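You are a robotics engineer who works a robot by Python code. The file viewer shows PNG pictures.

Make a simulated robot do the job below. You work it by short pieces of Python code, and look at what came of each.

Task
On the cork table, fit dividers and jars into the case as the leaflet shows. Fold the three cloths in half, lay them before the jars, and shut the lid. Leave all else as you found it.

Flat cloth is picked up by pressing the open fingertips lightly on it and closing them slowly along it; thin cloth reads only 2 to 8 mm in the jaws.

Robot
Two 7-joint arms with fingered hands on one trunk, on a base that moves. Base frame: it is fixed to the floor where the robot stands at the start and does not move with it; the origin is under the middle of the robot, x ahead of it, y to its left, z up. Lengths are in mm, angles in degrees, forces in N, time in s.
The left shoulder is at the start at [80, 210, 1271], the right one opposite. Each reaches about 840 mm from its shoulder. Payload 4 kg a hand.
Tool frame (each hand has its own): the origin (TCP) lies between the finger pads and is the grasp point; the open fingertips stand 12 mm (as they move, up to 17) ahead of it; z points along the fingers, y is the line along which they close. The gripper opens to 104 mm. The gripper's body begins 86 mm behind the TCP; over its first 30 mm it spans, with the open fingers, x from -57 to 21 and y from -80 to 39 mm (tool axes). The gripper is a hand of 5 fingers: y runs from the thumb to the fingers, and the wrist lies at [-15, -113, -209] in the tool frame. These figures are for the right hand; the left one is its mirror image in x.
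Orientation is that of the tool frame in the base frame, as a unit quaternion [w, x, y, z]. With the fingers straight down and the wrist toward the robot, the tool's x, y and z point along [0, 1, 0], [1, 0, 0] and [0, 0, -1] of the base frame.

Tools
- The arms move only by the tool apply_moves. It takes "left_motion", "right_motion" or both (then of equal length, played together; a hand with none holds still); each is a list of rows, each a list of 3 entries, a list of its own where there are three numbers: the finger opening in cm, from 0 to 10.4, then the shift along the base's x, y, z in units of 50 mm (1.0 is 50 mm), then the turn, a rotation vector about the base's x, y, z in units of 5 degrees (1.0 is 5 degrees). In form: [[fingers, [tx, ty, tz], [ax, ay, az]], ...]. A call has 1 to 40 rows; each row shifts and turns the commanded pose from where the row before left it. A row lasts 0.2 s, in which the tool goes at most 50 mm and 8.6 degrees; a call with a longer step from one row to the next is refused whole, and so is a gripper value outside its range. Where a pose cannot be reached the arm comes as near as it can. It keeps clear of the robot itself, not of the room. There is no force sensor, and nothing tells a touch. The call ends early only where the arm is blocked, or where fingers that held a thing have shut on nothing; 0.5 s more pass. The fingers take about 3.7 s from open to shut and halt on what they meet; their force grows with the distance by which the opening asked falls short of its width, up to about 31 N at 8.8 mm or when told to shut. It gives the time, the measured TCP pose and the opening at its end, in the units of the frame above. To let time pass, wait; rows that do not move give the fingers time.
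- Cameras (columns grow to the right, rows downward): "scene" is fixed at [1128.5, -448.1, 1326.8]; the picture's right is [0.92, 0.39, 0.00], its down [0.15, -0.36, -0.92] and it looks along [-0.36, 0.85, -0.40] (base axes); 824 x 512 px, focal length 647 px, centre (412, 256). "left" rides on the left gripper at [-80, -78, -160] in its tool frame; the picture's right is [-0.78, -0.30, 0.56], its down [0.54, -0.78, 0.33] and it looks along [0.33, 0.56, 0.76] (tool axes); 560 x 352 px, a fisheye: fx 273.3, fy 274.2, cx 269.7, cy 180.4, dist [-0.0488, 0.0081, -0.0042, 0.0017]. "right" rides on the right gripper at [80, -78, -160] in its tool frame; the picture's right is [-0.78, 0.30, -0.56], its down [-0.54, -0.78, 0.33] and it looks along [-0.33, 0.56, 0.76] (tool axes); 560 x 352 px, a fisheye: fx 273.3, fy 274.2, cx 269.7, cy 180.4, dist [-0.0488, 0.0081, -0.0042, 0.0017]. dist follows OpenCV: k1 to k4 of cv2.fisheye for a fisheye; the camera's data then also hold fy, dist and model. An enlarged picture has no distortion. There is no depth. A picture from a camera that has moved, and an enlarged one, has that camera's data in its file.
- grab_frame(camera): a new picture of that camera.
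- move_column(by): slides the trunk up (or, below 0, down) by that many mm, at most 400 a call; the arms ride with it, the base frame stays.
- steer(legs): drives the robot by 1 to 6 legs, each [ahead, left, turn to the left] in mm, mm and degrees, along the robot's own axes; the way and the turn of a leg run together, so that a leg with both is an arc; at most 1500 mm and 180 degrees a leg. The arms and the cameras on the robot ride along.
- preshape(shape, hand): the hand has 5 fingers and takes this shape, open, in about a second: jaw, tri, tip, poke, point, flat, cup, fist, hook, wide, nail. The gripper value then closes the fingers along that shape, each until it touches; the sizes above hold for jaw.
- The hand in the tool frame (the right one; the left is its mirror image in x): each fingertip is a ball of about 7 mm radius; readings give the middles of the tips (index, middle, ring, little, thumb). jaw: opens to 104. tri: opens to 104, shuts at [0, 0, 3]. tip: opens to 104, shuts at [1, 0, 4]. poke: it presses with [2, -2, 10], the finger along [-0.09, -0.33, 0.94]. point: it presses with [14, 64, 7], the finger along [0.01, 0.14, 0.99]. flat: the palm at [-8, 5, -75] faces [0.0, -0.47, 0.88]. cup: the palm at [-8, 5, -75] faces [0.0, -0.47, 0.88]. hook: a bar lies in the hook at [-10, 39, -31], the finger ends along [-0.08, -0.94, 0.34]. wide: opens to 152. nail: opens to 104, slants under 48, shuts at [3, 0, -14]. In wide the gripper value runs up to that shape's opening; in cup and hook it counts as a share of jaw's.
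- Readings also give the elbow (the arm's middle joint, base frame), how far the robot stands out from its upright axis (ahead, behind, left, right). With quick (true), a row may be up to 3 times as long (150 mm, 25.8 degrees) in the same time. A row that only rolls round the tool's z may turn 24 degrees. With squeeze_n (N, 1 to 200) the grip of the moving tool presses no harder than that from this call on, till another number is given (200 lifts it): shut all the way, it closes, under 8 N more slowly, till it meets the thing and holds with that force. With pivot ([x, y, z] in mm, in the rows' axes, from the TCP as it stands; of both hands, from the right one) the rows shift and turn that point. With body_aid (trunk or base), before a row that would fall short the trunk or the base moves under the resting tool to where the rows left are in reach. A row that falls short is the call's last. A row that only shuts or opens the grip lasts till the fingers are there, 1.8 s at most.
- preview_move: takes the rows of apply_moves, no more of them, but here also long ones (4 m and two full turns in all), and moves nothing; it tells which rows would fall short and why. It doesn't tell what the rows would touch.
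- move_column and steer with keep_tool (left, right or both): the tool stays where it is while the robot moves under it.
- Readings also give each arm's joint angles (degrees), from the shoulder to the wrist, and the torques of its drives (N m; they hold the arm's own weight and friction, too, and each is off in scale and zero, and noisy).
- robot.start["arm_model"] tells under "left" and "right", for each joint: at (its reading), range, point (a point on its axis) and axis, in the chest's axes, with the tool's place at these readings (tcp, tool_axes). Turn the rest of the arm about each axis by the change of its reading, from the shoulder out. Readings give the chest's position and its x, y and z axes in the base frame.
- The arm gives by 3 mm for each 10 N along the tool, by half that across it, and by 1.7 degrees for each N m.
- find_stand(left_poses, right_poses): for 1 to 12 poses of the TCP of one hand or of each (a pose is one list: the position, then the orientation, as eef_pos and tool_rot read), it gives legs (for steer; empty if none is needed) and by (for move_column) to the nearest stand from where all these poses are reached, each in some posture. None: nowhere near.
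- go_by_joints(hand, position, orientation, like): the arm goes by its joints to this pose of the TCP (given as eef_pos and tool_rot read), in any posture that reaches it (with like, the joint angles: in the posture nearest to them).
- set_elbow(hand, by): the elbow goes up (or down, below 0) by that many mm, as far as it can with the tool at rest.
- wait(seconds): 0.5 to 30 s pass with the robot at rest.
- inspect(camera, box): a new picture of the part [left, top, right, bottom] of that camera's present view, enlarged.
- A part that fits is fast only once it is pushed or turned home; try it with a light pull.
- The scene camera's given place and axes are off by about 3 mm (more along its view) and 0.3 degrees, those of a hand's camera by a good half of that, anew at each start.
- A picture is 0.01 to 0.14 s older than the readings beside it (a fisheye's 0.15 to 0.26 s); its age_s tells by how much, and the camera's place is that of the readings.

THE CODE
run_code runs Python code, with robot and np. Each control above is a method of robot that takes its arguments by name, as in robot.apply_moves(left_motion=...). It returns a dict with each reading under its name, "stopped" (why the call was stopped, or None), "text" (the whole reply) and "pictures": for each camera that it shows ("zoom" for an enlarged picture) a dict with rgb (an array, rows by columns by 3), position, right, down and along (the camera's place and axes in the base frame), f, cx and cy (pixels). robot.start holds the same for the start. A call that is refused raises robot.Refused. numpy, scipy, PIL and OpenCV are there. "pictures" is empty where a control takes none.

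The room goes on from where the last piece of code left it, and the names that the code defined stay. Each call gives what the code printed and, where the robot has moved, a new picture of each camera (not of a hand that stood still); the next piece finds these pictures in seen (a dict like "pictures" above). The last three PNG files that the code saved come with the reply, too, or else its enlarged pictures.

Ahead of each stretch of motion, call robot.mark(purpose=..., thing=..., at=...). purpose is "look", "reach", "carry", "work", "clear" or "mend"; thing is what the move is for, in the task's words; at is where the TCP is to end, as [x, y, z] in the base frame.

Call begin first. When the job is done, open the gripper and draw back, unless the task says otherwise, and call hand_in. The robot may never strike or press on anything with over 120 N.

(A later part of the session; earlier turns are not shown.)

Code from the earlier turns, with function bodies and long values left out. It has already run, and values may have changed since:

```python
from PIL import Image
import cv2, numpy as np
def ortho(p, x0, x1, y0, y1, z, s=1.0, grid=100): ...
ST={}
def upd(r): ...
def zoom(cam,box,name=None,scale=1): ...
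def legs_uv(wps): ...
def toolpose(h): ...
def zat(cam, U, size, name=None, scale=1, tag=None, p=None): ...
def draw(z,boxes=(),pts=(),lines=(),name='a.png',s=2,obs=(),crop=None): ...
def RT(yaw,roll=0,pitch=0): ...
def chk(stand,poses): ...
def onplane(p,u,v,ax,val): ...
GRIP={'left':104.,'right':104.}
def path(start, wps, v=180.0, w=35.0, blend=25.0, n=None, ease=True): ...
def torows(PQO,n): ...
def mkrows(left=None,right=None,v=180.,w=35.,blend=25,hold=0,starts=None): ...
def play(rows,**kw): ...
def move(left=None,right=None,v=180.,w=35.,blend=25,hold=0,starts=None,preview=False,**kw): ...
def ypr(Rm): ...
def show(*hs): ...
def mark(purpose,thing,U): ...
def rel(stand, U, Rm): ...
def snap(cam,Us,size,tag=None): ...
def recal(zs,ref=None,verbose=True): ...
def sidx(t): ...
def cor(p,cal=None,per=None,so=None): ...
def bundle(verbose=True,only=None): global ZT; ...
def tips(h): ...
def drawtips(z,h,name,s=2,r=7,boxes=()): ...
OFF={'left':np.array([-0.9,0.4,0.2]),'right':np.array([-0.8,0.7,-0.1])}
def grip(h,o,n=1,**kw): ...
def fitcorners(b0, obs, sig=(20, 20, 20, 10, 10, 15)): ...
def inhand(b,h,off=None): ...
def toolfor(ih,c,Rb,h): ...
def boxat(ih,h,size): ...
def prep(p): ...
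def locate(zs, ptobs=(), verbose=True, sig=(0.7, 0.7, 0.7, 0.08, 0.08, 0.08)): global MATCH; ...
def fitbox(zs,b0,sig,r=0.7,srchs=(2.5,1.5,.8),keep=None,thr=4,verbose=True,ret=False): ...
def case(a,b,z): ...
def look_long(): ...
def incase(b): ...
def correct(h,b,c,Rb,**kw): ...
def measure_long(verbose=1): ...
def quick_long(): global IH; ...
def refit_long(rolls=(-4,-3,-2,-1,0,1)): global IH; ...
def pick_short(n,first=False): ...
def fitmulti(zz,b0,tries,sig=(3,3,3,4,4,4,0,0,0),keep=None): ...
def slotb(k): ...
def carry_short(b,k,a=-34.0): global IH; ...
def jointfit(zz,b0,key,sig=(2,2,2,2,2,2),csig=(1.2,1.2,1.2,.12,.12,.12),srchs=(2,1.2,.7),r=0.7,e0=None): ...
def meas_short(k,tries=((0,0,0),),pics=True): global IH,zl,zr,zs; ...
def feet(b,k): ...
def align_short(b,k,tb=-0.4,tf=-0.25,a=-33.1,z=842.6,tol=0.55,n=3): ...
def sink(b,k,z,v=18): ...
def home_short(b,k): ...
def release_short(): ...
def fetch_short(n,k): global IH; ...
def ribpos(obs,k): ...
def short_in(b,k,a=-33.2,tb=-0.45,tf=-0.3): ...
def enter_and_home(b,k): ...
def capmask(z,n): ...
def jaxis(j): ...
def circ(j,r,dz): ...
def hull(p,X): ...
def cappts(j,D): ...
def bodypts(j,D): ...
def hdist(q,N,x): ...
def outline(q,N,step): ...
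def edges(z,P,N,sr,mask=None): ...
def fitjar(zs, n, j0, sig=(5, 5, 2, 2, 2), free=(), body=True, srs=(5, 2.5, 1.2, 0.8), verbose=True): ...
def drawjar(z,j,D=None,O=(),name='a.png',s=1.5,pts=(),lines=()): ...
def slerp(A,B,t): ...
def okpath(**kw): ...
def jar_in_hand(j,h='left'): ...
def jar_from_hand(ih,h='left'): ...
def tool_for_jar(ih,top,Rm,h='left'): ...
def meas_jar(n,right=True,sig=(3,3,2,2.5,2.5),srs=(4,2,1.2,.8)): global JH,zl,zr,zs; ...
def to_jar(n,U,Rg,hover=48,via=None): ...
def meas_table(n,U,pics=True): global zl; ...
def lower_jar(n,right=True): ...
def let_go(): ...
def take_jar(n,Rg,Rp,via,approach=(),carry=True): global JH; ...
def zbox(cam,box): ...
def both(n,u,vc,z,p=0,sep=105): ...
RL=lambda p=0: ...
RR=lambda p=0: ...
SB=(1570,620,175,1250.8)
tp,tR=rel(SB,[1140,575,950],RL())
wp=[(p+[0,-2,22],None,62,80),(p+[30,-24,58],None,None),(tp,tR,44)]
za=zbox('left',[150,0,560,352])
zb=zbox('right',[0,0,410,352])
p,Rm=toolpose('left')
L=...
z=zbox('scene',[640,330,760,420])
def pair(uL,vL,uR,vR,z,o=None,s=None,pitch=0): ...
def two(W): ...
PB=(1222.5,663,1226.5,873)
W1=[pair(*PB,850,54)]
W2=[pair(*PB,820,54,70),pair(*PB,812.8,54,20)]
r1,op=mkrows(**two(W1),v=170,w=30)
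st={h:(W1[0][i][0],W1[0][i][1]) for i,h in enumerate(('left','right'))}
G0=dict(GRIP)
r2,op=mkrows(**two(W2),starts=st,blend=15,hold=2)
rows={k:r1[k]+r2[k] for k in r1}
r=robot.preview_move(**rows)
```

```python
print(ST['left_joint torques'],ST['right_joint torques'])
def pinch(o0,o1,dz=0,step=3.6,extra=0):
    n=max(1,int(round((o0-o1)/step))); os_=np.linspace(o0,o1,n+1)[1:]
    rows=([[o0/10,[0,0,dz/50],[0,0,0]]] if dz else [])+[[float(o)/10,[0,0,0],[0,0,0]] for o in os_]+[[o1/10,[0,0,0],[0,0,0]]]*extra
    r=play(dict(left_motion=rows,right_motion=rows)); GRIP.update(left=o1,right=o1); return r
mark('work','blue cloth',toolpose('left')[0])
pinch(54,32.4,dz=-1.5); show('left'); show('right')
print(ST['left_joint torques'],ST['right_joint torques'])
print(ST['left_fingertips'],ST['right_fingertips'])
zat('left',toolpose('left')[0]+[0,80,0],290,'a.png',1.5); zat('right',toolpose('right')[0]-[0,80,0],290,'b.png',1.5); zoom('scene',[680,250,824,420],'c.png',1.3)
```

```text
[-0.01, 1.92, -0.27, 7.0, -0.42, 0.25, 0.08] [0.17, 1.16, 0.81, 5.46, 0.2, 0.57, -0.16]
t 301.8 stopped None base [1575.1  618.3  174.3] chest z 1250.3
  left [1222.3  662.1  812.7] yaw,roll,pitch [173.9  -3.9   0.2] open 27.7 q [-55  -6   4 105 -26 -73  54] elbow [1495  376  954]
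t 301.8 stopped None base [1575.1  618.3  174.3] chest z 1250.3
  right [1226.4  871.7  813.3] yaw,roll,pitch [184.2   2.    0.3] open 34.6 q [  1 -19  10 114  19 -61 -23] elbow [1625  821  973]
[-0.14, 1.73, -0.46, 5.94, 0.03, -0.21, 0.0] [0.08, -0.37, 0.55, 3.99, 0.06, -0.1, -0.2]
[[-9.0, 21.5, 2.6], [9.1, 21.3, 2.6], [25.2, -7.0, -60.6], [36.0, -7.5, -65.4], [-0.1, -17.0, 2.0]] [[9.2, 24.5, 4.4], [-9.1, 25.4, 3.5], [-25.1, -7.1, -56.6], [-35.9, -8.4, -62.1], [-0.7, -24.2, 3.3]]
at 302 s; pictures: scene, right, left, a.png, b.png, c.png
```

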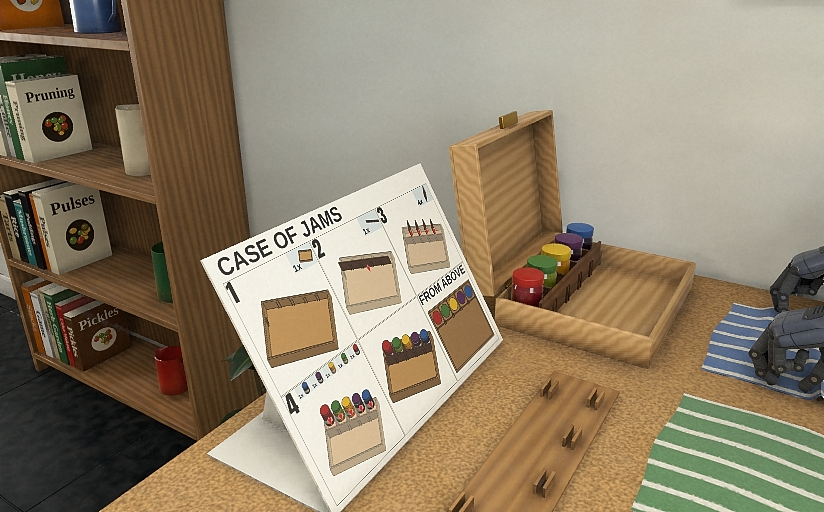

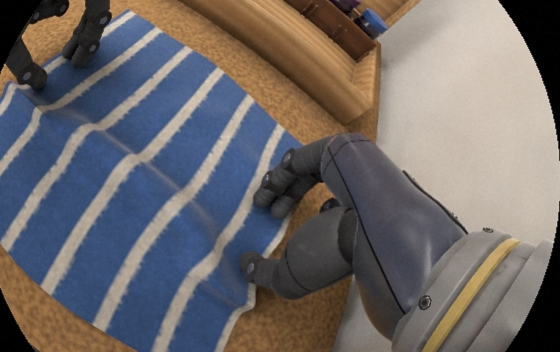

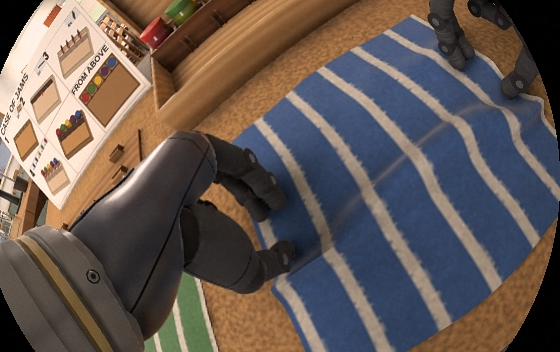

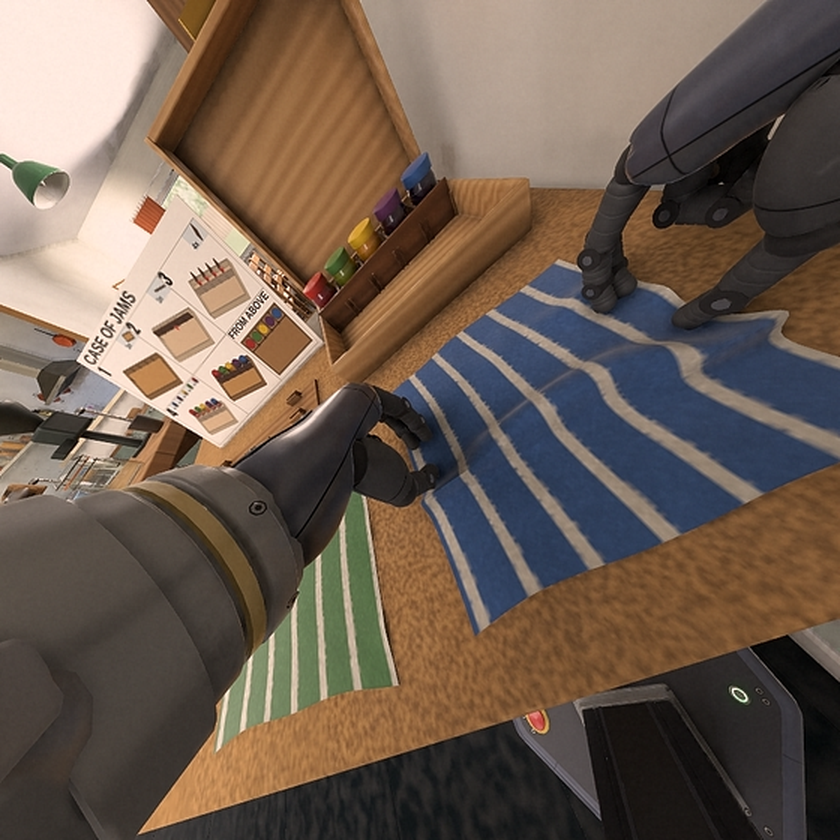

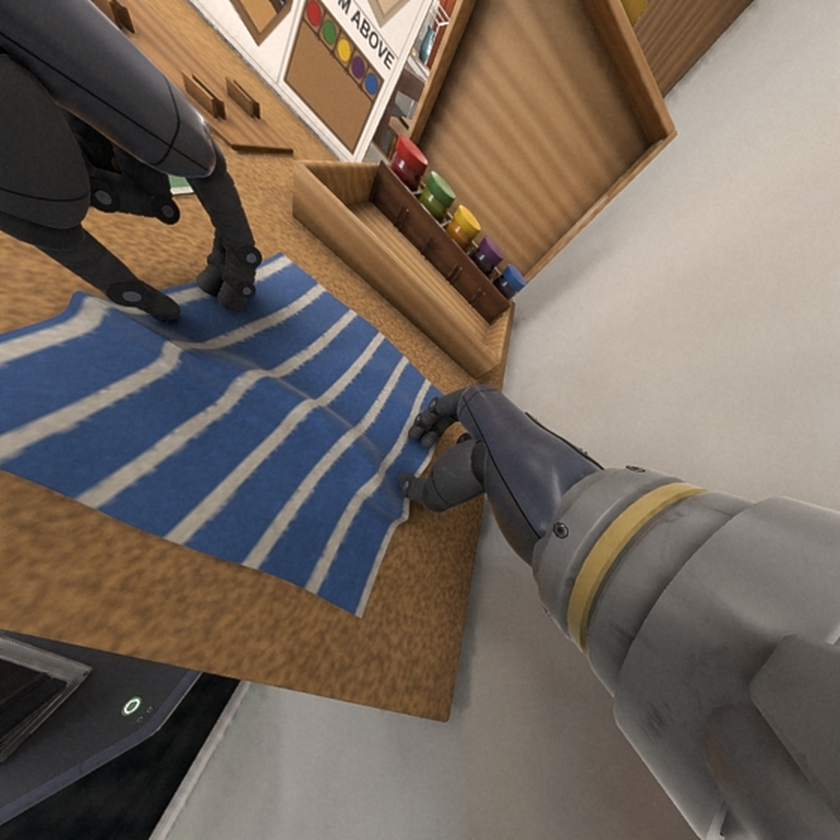

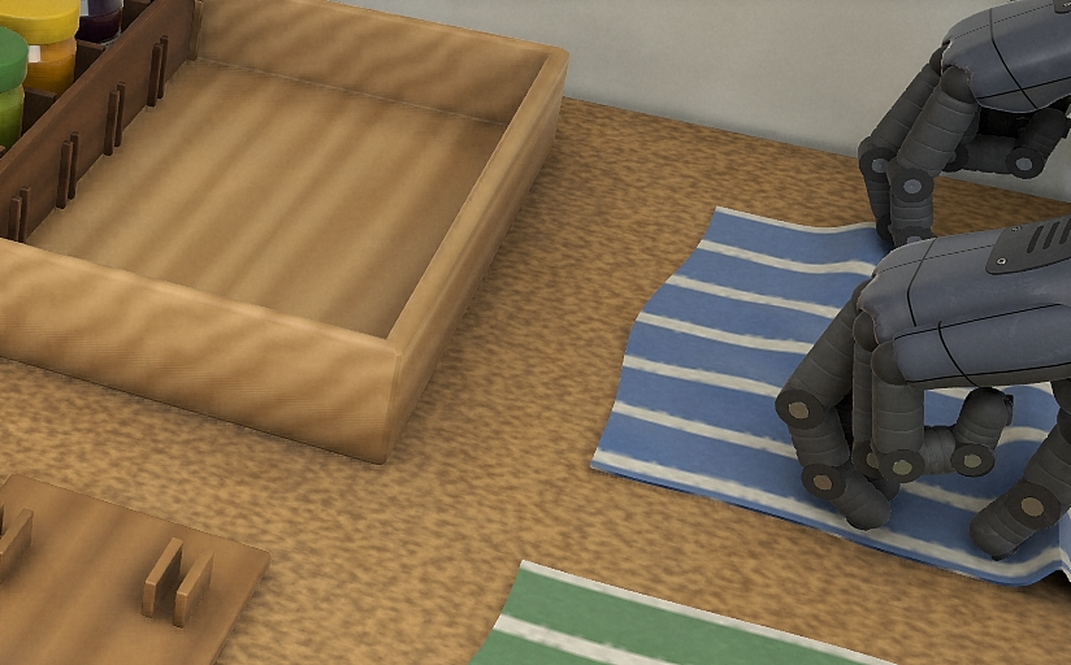

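```python
pl,pr=toolpose('left')[0],toolpose('right')[0]
z1=zat('left',pr+[15,-10,-5],150); z2=zat('right',pl+[15,10,-5],150)
z3=zat('left',pl+[15,10,-5],130); z4=zat('right',pr+[15,-10,-5],130)
Image.fromarray(np.vstack([np.hstack([z1['rgb'],z2['rgb']]),np.hstack([z3['rgb'],z4['rgb']])])).save('a.png')
za=zbox('left',[230,0,560,352]); zb=zbox('right',[0,0,330,352])
Image.fromarray(np.hstack([ortho(cor(z),1080,1380,610,920,802.5,0.45,50) for z in (za,zb)])).save('b.png')
z=zoom('scene',[750,340,824,410],'c.png',1.3)
```

```text
at 302 s; pictures: a.png, b.png, c.png
```

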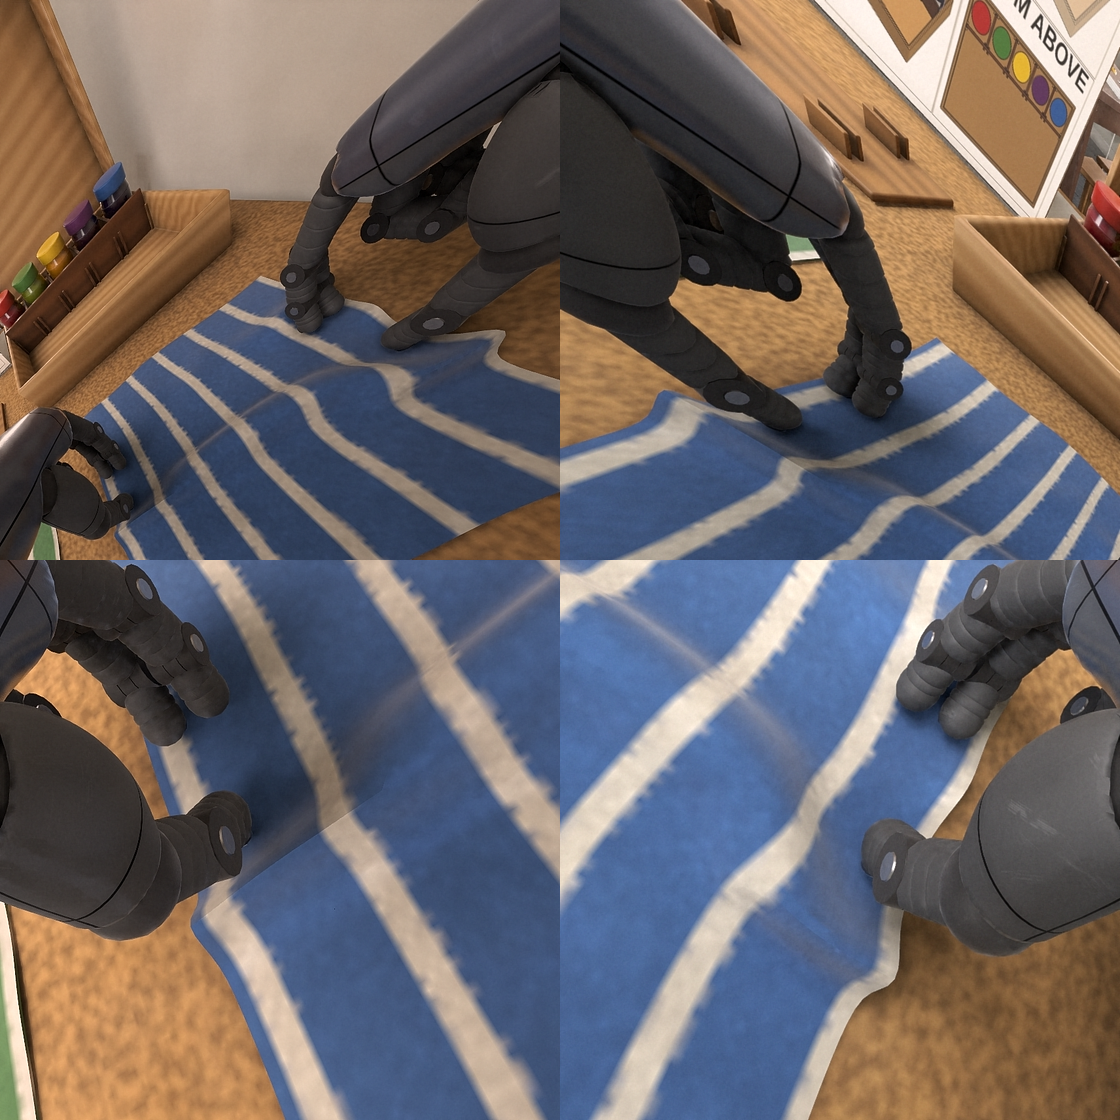

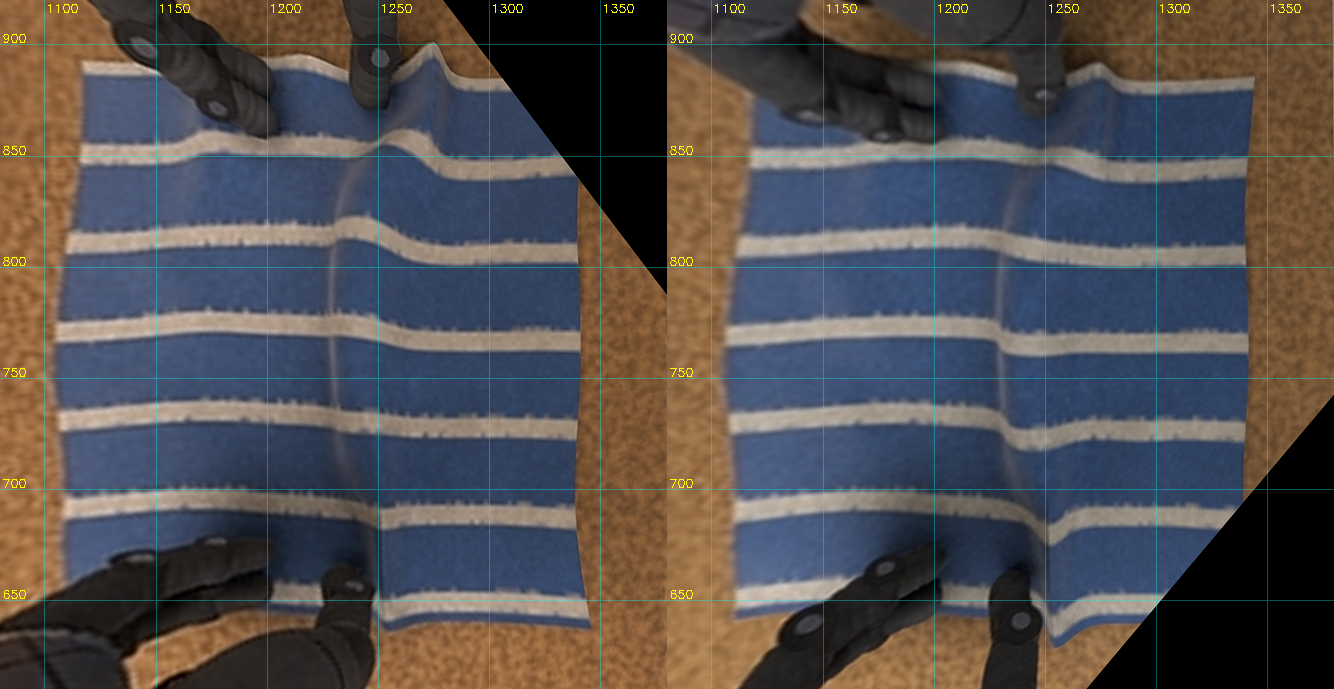

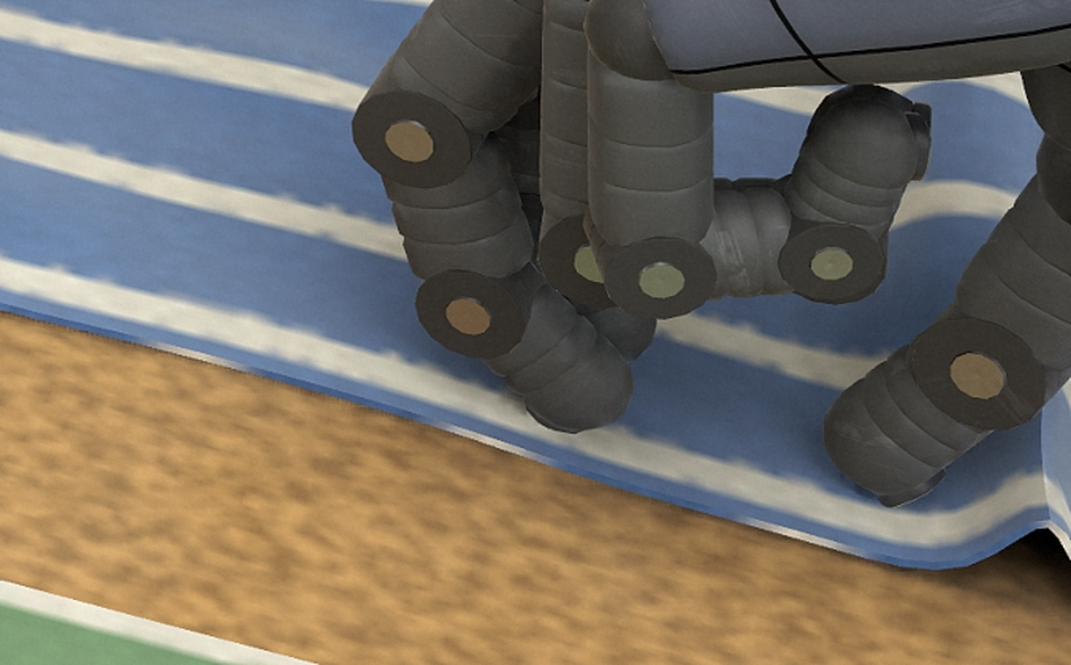

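```python
mark('mend','blue cloth',toolpose('left')[0])
rows=[[5.8,[0,0,0],[0,0,0]]]
r=play(dict(left_motion=rows,right_motion=rows)); GRIP.update(left=58,right=58); show('left'); show('right')
print(ST['left_joint torques'],ST['right_joint torques'])
print(ST['left_fingertips'],ST['right_fingertips'])
def clothview(u0=1080,u1=1380,v0=610,v1=920,z=802.5,name='b.png'):
    global za,zb
    za=zbox('left',[230,0,560,352]); zb=zbox('right',[0,0,330,352])
    Image.fromarray(np.hstack([ortho(cor(z_),u0,u1,v0,v1,z,0.45,50) for z_ in (za,zb)])).save(name)
def handviews(name='a.png'):
    pl,pr=toolpose('left')[0],toolpose('right')[0]
    z1=zoom('left',[400,0,560,160]); z2=zoom('right',[0,0,160,160])
    z3=zat('left',pl+[0,10,-5],130); z4=zat('right',pr+[0,-10,-5],130)
    Image.fromarray(np.vstack([np.hstack([z1['rgb'],z2['rgb']]),np.hstack([z3['rgb'],z4['rgb']])])).save(name)
handviews(); clothview(); z=zoom('scene',[750,340,824,410],'c.png',1.3)
```

```text
t 303.9 stopped None base [1575.2  618.3  174.3] chest z 1250.2
  left [1223.5  661.7  811.5] yaw,roll,pitch [173.9  -3.8  -0. ] open 29.2 q [-55  -6   4 105 -26 -73  54] elbow [1496  375  954]
t 303.9 stopped None base [1575.2  618.3  174.3] chest z 1250.2
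  right [1227.3  871.7  813.2] yaw,roll,pitch [184.3   2.1   0.1] open 40.3 q [  1 -19  10 114  19 -62 -23] elbow [1625  821  973]
[0.15, 2.85, -0.13, 7.47, -0.47, 0.37, 0.0] [0.04, 0.26, 0.51, 4.05, 0.19, 0.29, -0.22]
[[-8.2, 18.2, 3.4], [9.2, 21.2, 1.7], [25.1, -7.5, -62.4], [36.2, -6.2, -67.2], [-0.6, -12.8, 1.2]] [[8.2, 26.2, 3.5], [-9.0, 26.9, 2.2], [-24.9, -7.1, -61.7], [-36.2, -6.2, -67.6], [0.5, -27.0, 3.0]]
at 304 s; pictures: scene, right, a.png, b.png, c.png
```

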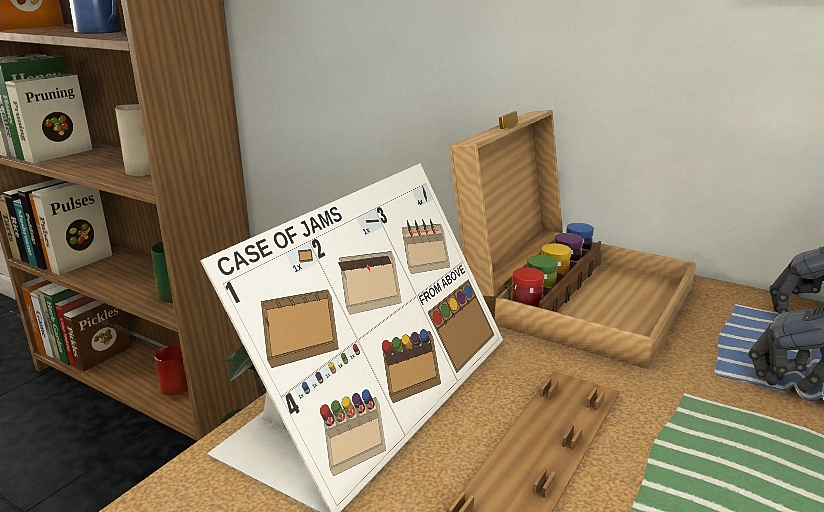

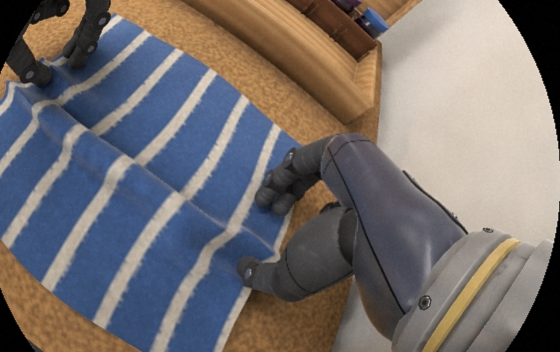

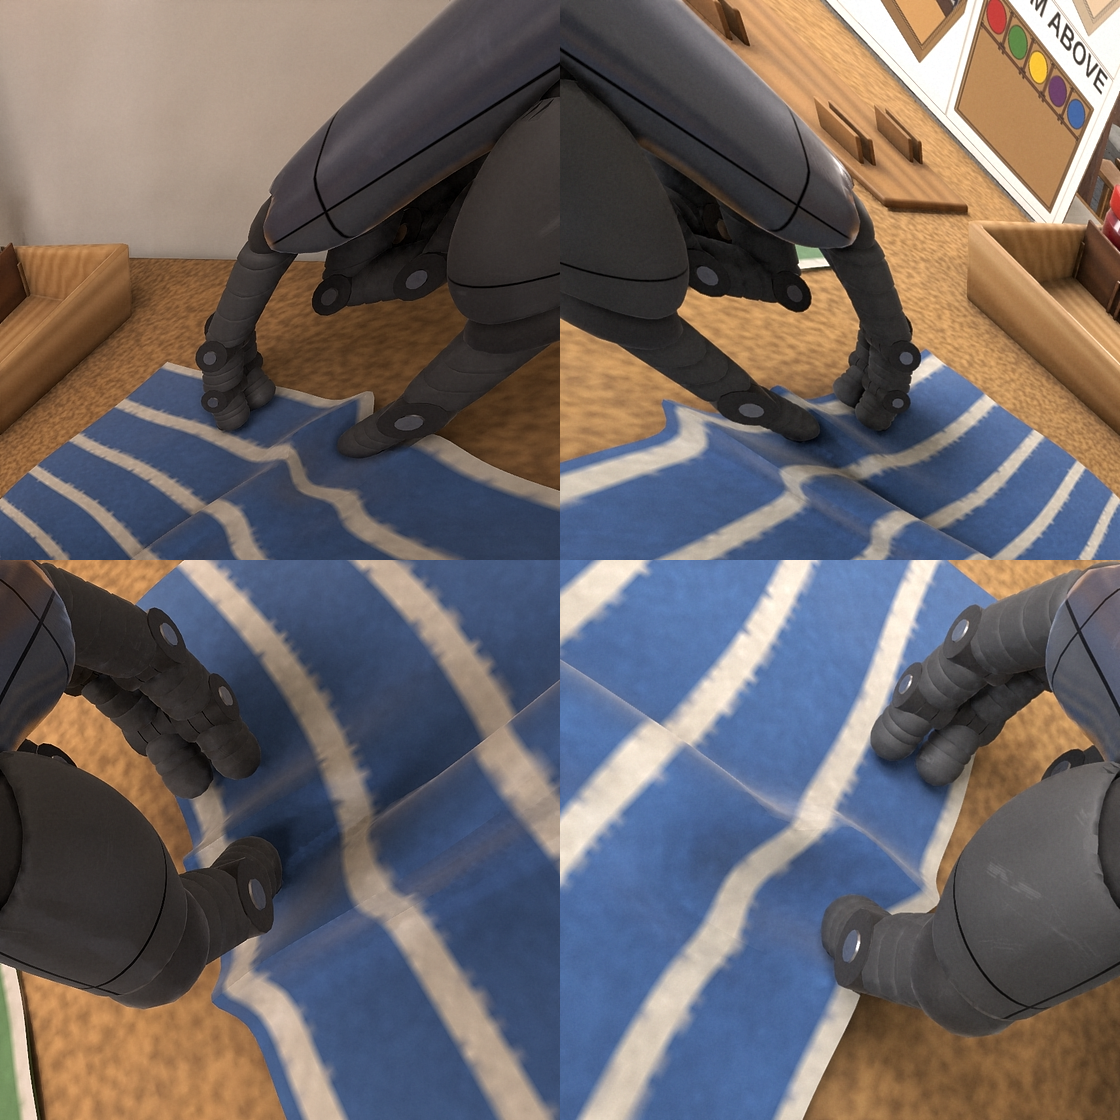

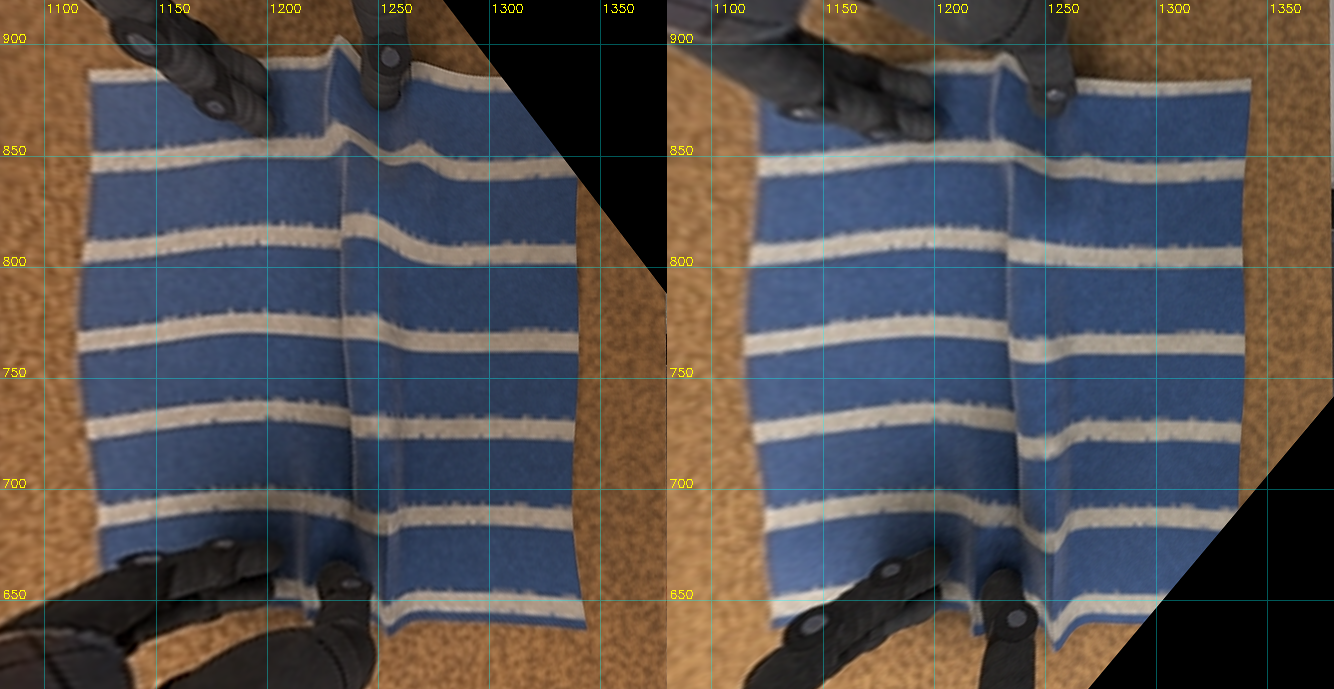

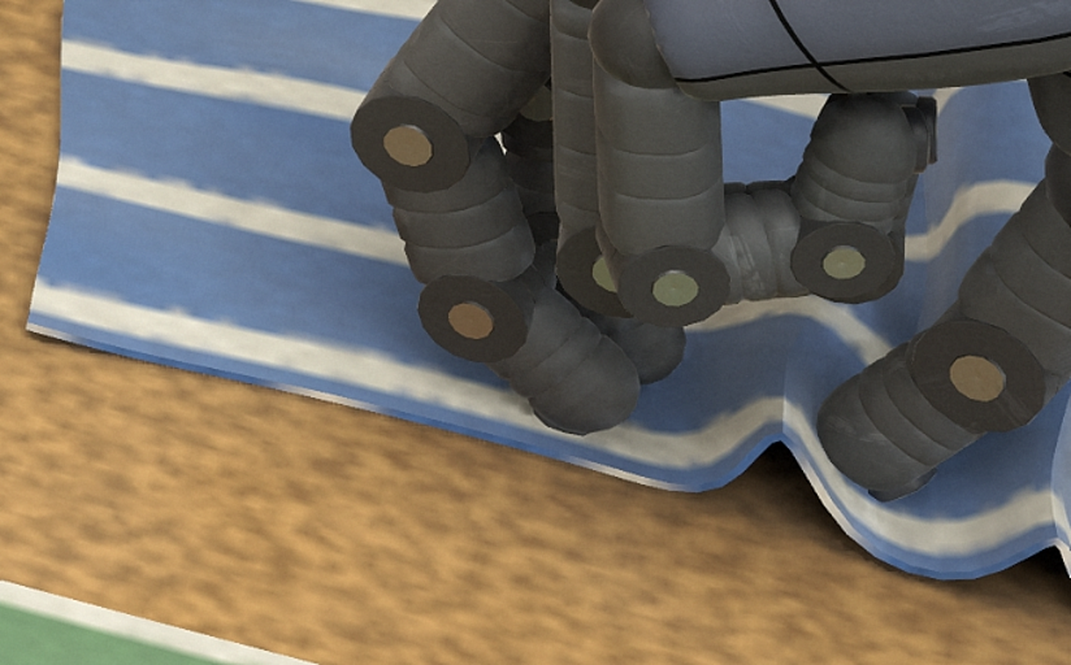

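```python
print(r['text'][:2500])
rr=robot.grab_frame(camera='left'); print({k:v for k,v in rr.items() if k not in ('pictures','text','arm_model')})
```

```text
clock: 303.9
left_eef_pos: [1319.8, 439.2, 811.5]
left_tool_rot: [0.027, -0.601, 0.799, 0.02]
left_opening: 29.2
left_shape: tri
left_fingertips: [[-8.2, 18.2, 3.4], [9.2, 21.2, 1.7], [25.1, -7.5, -62.4], [36.2, -6.2, -67.2], [-0.6, -12.8, 1.2]]
left_joint angles: [-54.9, -6.0, 4.1, 104.7, -26.3, -72.6, 53.8]
left_joint torques: [0.15, 2.85, -0.13, 7.47, -0.47, 0.37, 0.0]
left_elbow: [1538.0, 110.0, 954.0]
right_eef_pos: [1360.0, 645.3, 813.2]
right_tool_rot: [-0.014, -0.671, 0.741, -0.012]
right_opening: 40.3
right_shape: tri
right_fingertips: [[8.2, 26.2, 3.5], [-9.0, 26.9, 2.2], [-24.9, -7.1, -61.7], [-36.2, -6.2, -67.6], [0.5, -27.0, 3.0]]
right_joint angles: [1.1, -18.9, 10.4, 114.2, 19.2, -61.6, -23.2]
right_joint torques: [0.04, 0.26, 0.51, 4.05, 0.19, 0.29, -0.22]
right_elbow: [1743.0, 526.0, 973.0]
left joints allow a turn about the tool's z of: [250.0, -170.0]
right joints allow a turn about the tool's z of: [100.0, -80.0]
trunk travel left (down, up): [-625.0, 215.0]
robot x, y, heading: [1658.6, 335.4, 164.3]
stands out: [430.0, 270.0, 320.0, 310.0]
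chest position: [1652.7, 339.3, 1250.2]
chest axes: [[-0.9631, 0.2691, -0.0004], [-0.2691, -0.9631, 0.0001], [-0.0004, 0.0002, 1.0]]
{'stopped': None, 'taken': ''}
at 304 s; pictures: none, as the robot has not moved
```

```python
r=robot.wait(seconds=0.5); upd(r); show('left'); show('right')
print(ST['left_joint torques'],ST['right_joint torques'])
print(ST['left_fingertips'],ST['right_fingertips'])
handviews(); clothview(); z=zoom('scene',[750,340,824,410],'c.png',1.3)
```

```text
t 304.5 stopped None base [1575.1  618.3  174.3] chest z 1250.3
  left [1222.8  661.8  812.4] yaw,roll,pitch [173.9  -3.9   0.1] open 26.0 q [-55  -6   4 105 -26 -73  54] elbow [1495  376  954]
t 304.5 stopped None base [1575.1  618.3  174.3] chest z 1250.3
  right [1226.7  871.6  813.3] yaw,roll,pitch [184.3   2.    0.3] open 38.9 q [  1 -19  10 114  19 -61 -23] elbow [1625  821  973]
[-0.01, 2.53, -0.31, 6.59, -0.04, 0.17, -0.02] [0.2, -0.13, 0.58, 4.16, 0.07, 0.18, -0.2]
[[-8.5, 17.9, 4.1], [9.0, 20.8, 2.8], [25.1, -5.8, -60.5], [36.3, -6.7, -65.4], [-0.2, -18.3, 2.4]] [[9.2, 24.6, 3.0], [-8.4, 25.7, 3.5], [-25.8, -7.1, -58.7], [-37.5, -8.1, -64.3], [0.5, -27.0, 3.0]]
at 305 s; pictures: scene, a.png, b.png, c.png
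```

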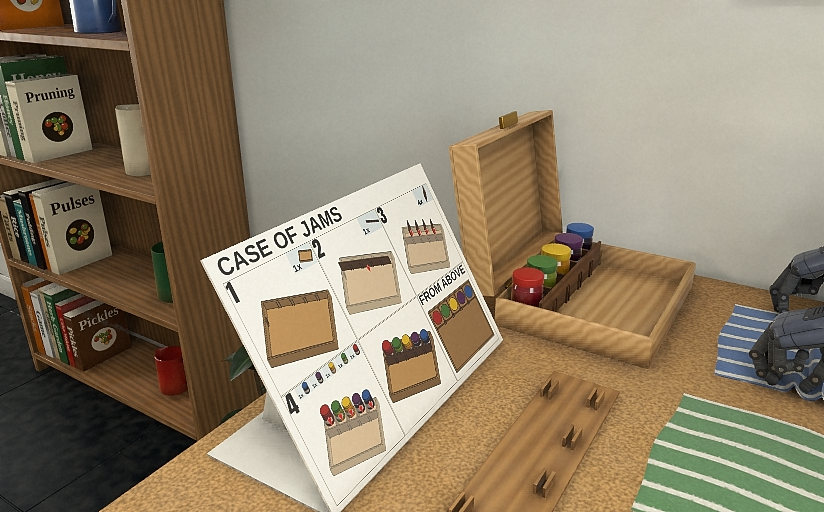

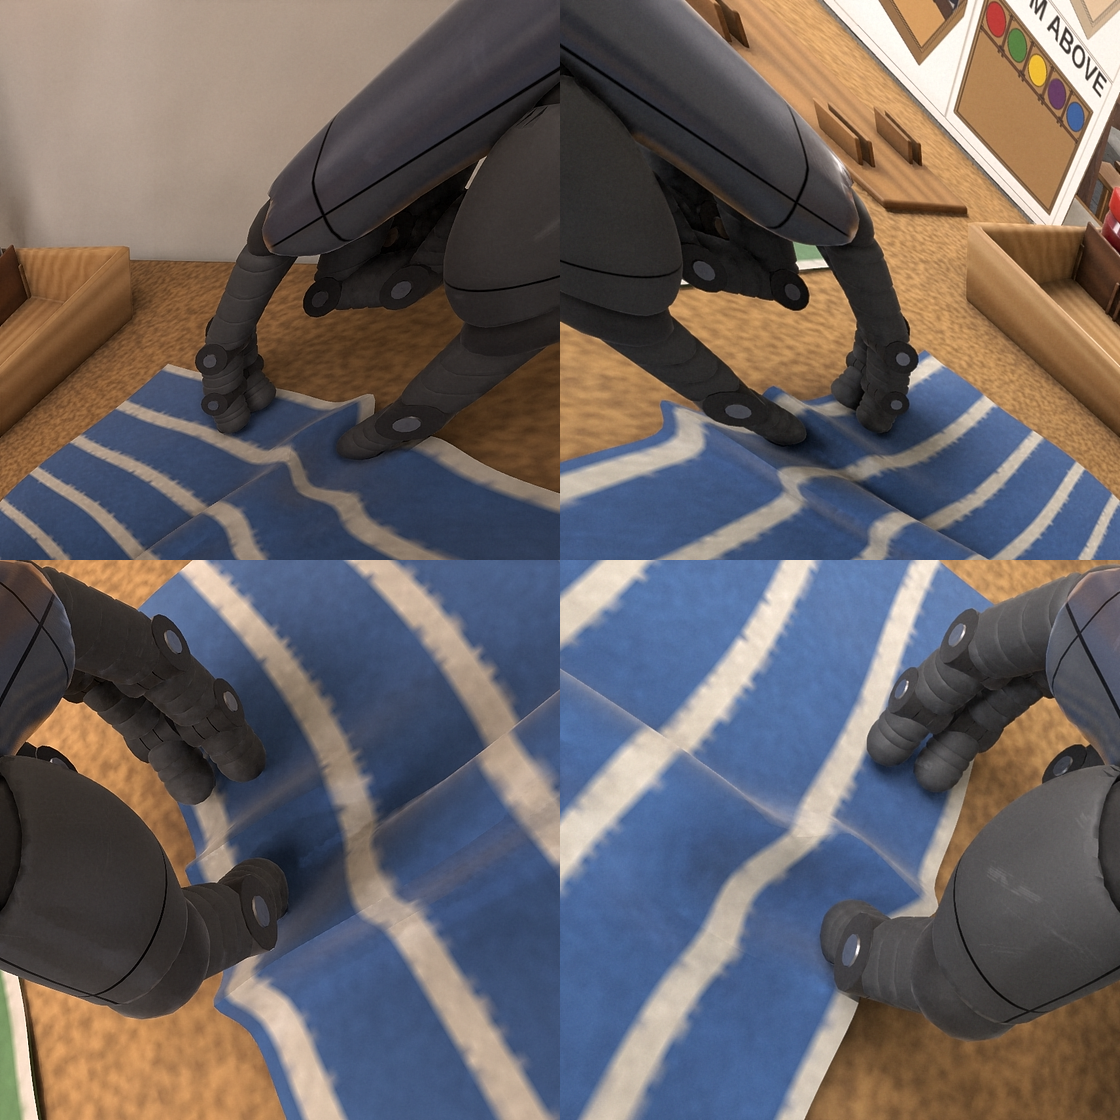

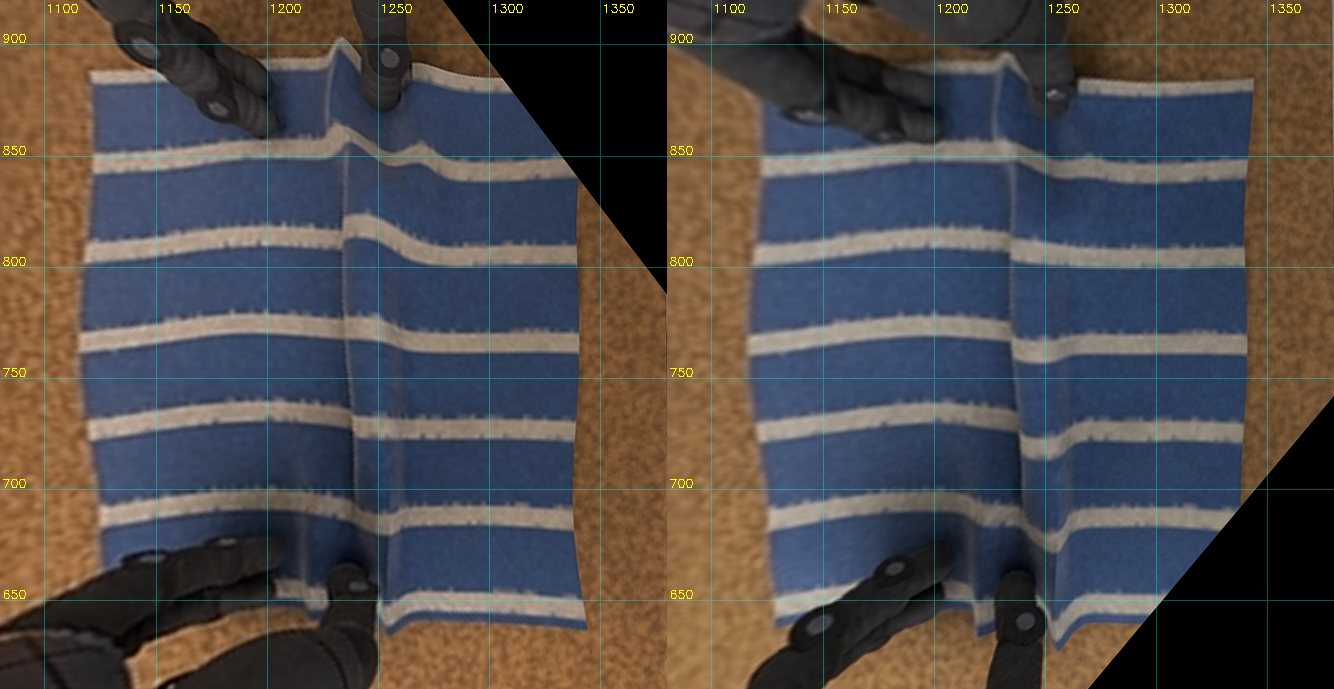

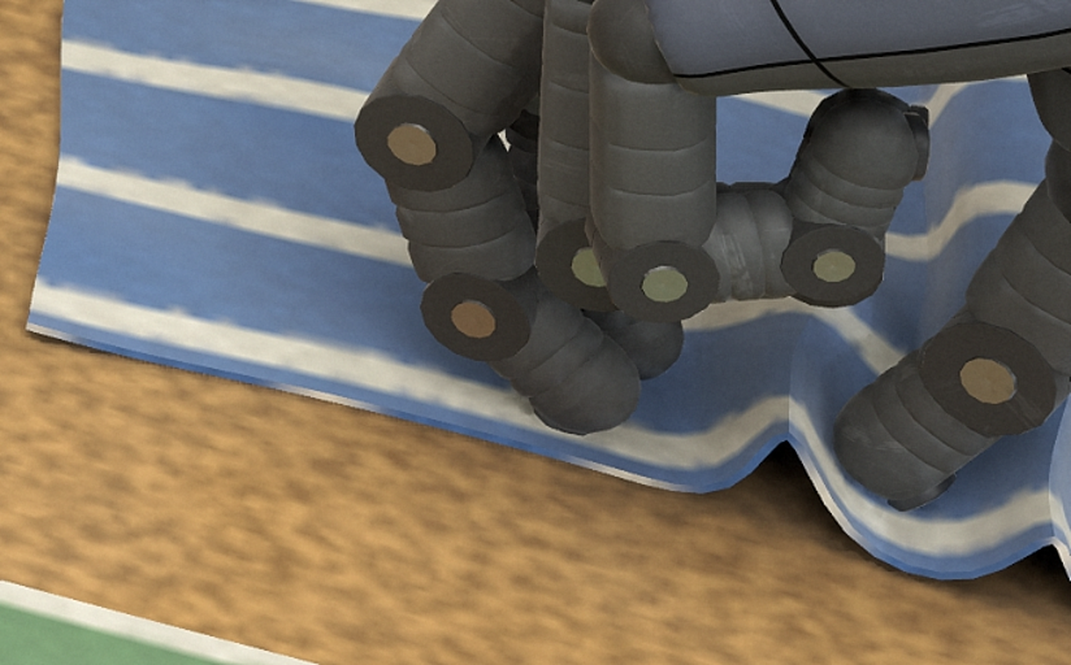

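```python
mark('mend','blue cloth',[1133,663,812])
# the commanded pose lies a little under the measured one: start the rows from it
def cmdstart(W): return {h:(W[i][0],W[i][1]) for i,h in enumerate(('left','right'))}
CMD=pair(*PB,811.3)
GRIP.update(left=44,right=44)
W=[pair(*PB,832,44,60,1.5),pair(1168,664,1166,872,830,44,110,1.5),pair(1168,664,1166,872,818,44,50,1.5)]
move(**two(W),starts=cmdstart(CMD),blend=18,hold=1); CMD=W[-1]
print(ST['left_opening'],ST['right_opening'],ST['left_fingertips'],ST['right_fingertips'])
if abs(ST['left_opening']-44)<4 and abs(ST['right_opening']-44)<4:
    W=[pair(1168,664,1166,872,811.3,44,20,1.5),pair(1131,665,1134,873,811.3,44,35,1.5)]
    move(**two(W),starts=cmdstart(CMD),blend=10,hold=2); CMD=W[-1]
show('left'); show('right')
print(ST['left_joint torques'],ST['right_joint torques'])
print(ST['left_fingertips'],ST['right_fingertips'])
handviews(); clothview(1060,1380); z=zoom('scene',[680,290,824,410],'c.png',1.3)
```

```text
44.1 43.3 [[-9.7, 28.7, 3.7], [9.0, 28.8, 2.0], [25.3, -7.9, -55.7], [37.6, -8.0, -61.9], [-0.1, -30.4, 3.1]] [[9.6, 28.2, 4.7], [-7.7, 29.0, 4.0], [-25.2, -6.7, -55.5], [-35.8, -8.1, -62.0], [0.0, -29.2, 2.7]]
t 309.0 stopped None base [1575.   618.3  174.3] chest z 1250.3
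  left [1130.4  664.8  812.9] yaw,roll,pitch [174.   -4.2   1.3] open 26.5 q [-46   6  11  94 -21 -66  39] elbow [1466  429  950]
t 309.0 stopped None base [1575.   618.3  174.3] chest z 1250.3
  right [1133.   871.3  814. ] yaw,roll,pitch [184.3   2.1   1.8] open 45.6 q [  0  -1   9 101  15 -63 -20] elbow [1536  832  951]
[0.42, 3.41, 0.01, 6.41, -0.73, 0.48, 0.02] [0.37, 2.35, 0.62, 3.32, -0.25, -0.47, -0.28]
[[-9.2, 18.0, 3.2], [9.0, 18.5, 3.3], [24.8, -5.1, -58.7], [36.5, -7.5, -65.8], [-1.2, -20.3, 1.8]] [[9.6, 28.2, 4.7], [-7.7, 29.0, 4.0], [-25.2, -6.7, -55.5], [-35.8, -8.1, -62.0], [-0.1, -31.9, 2.4]]
at 309 s; pictures: scene, right, left, a.png, b.png, c.png
```

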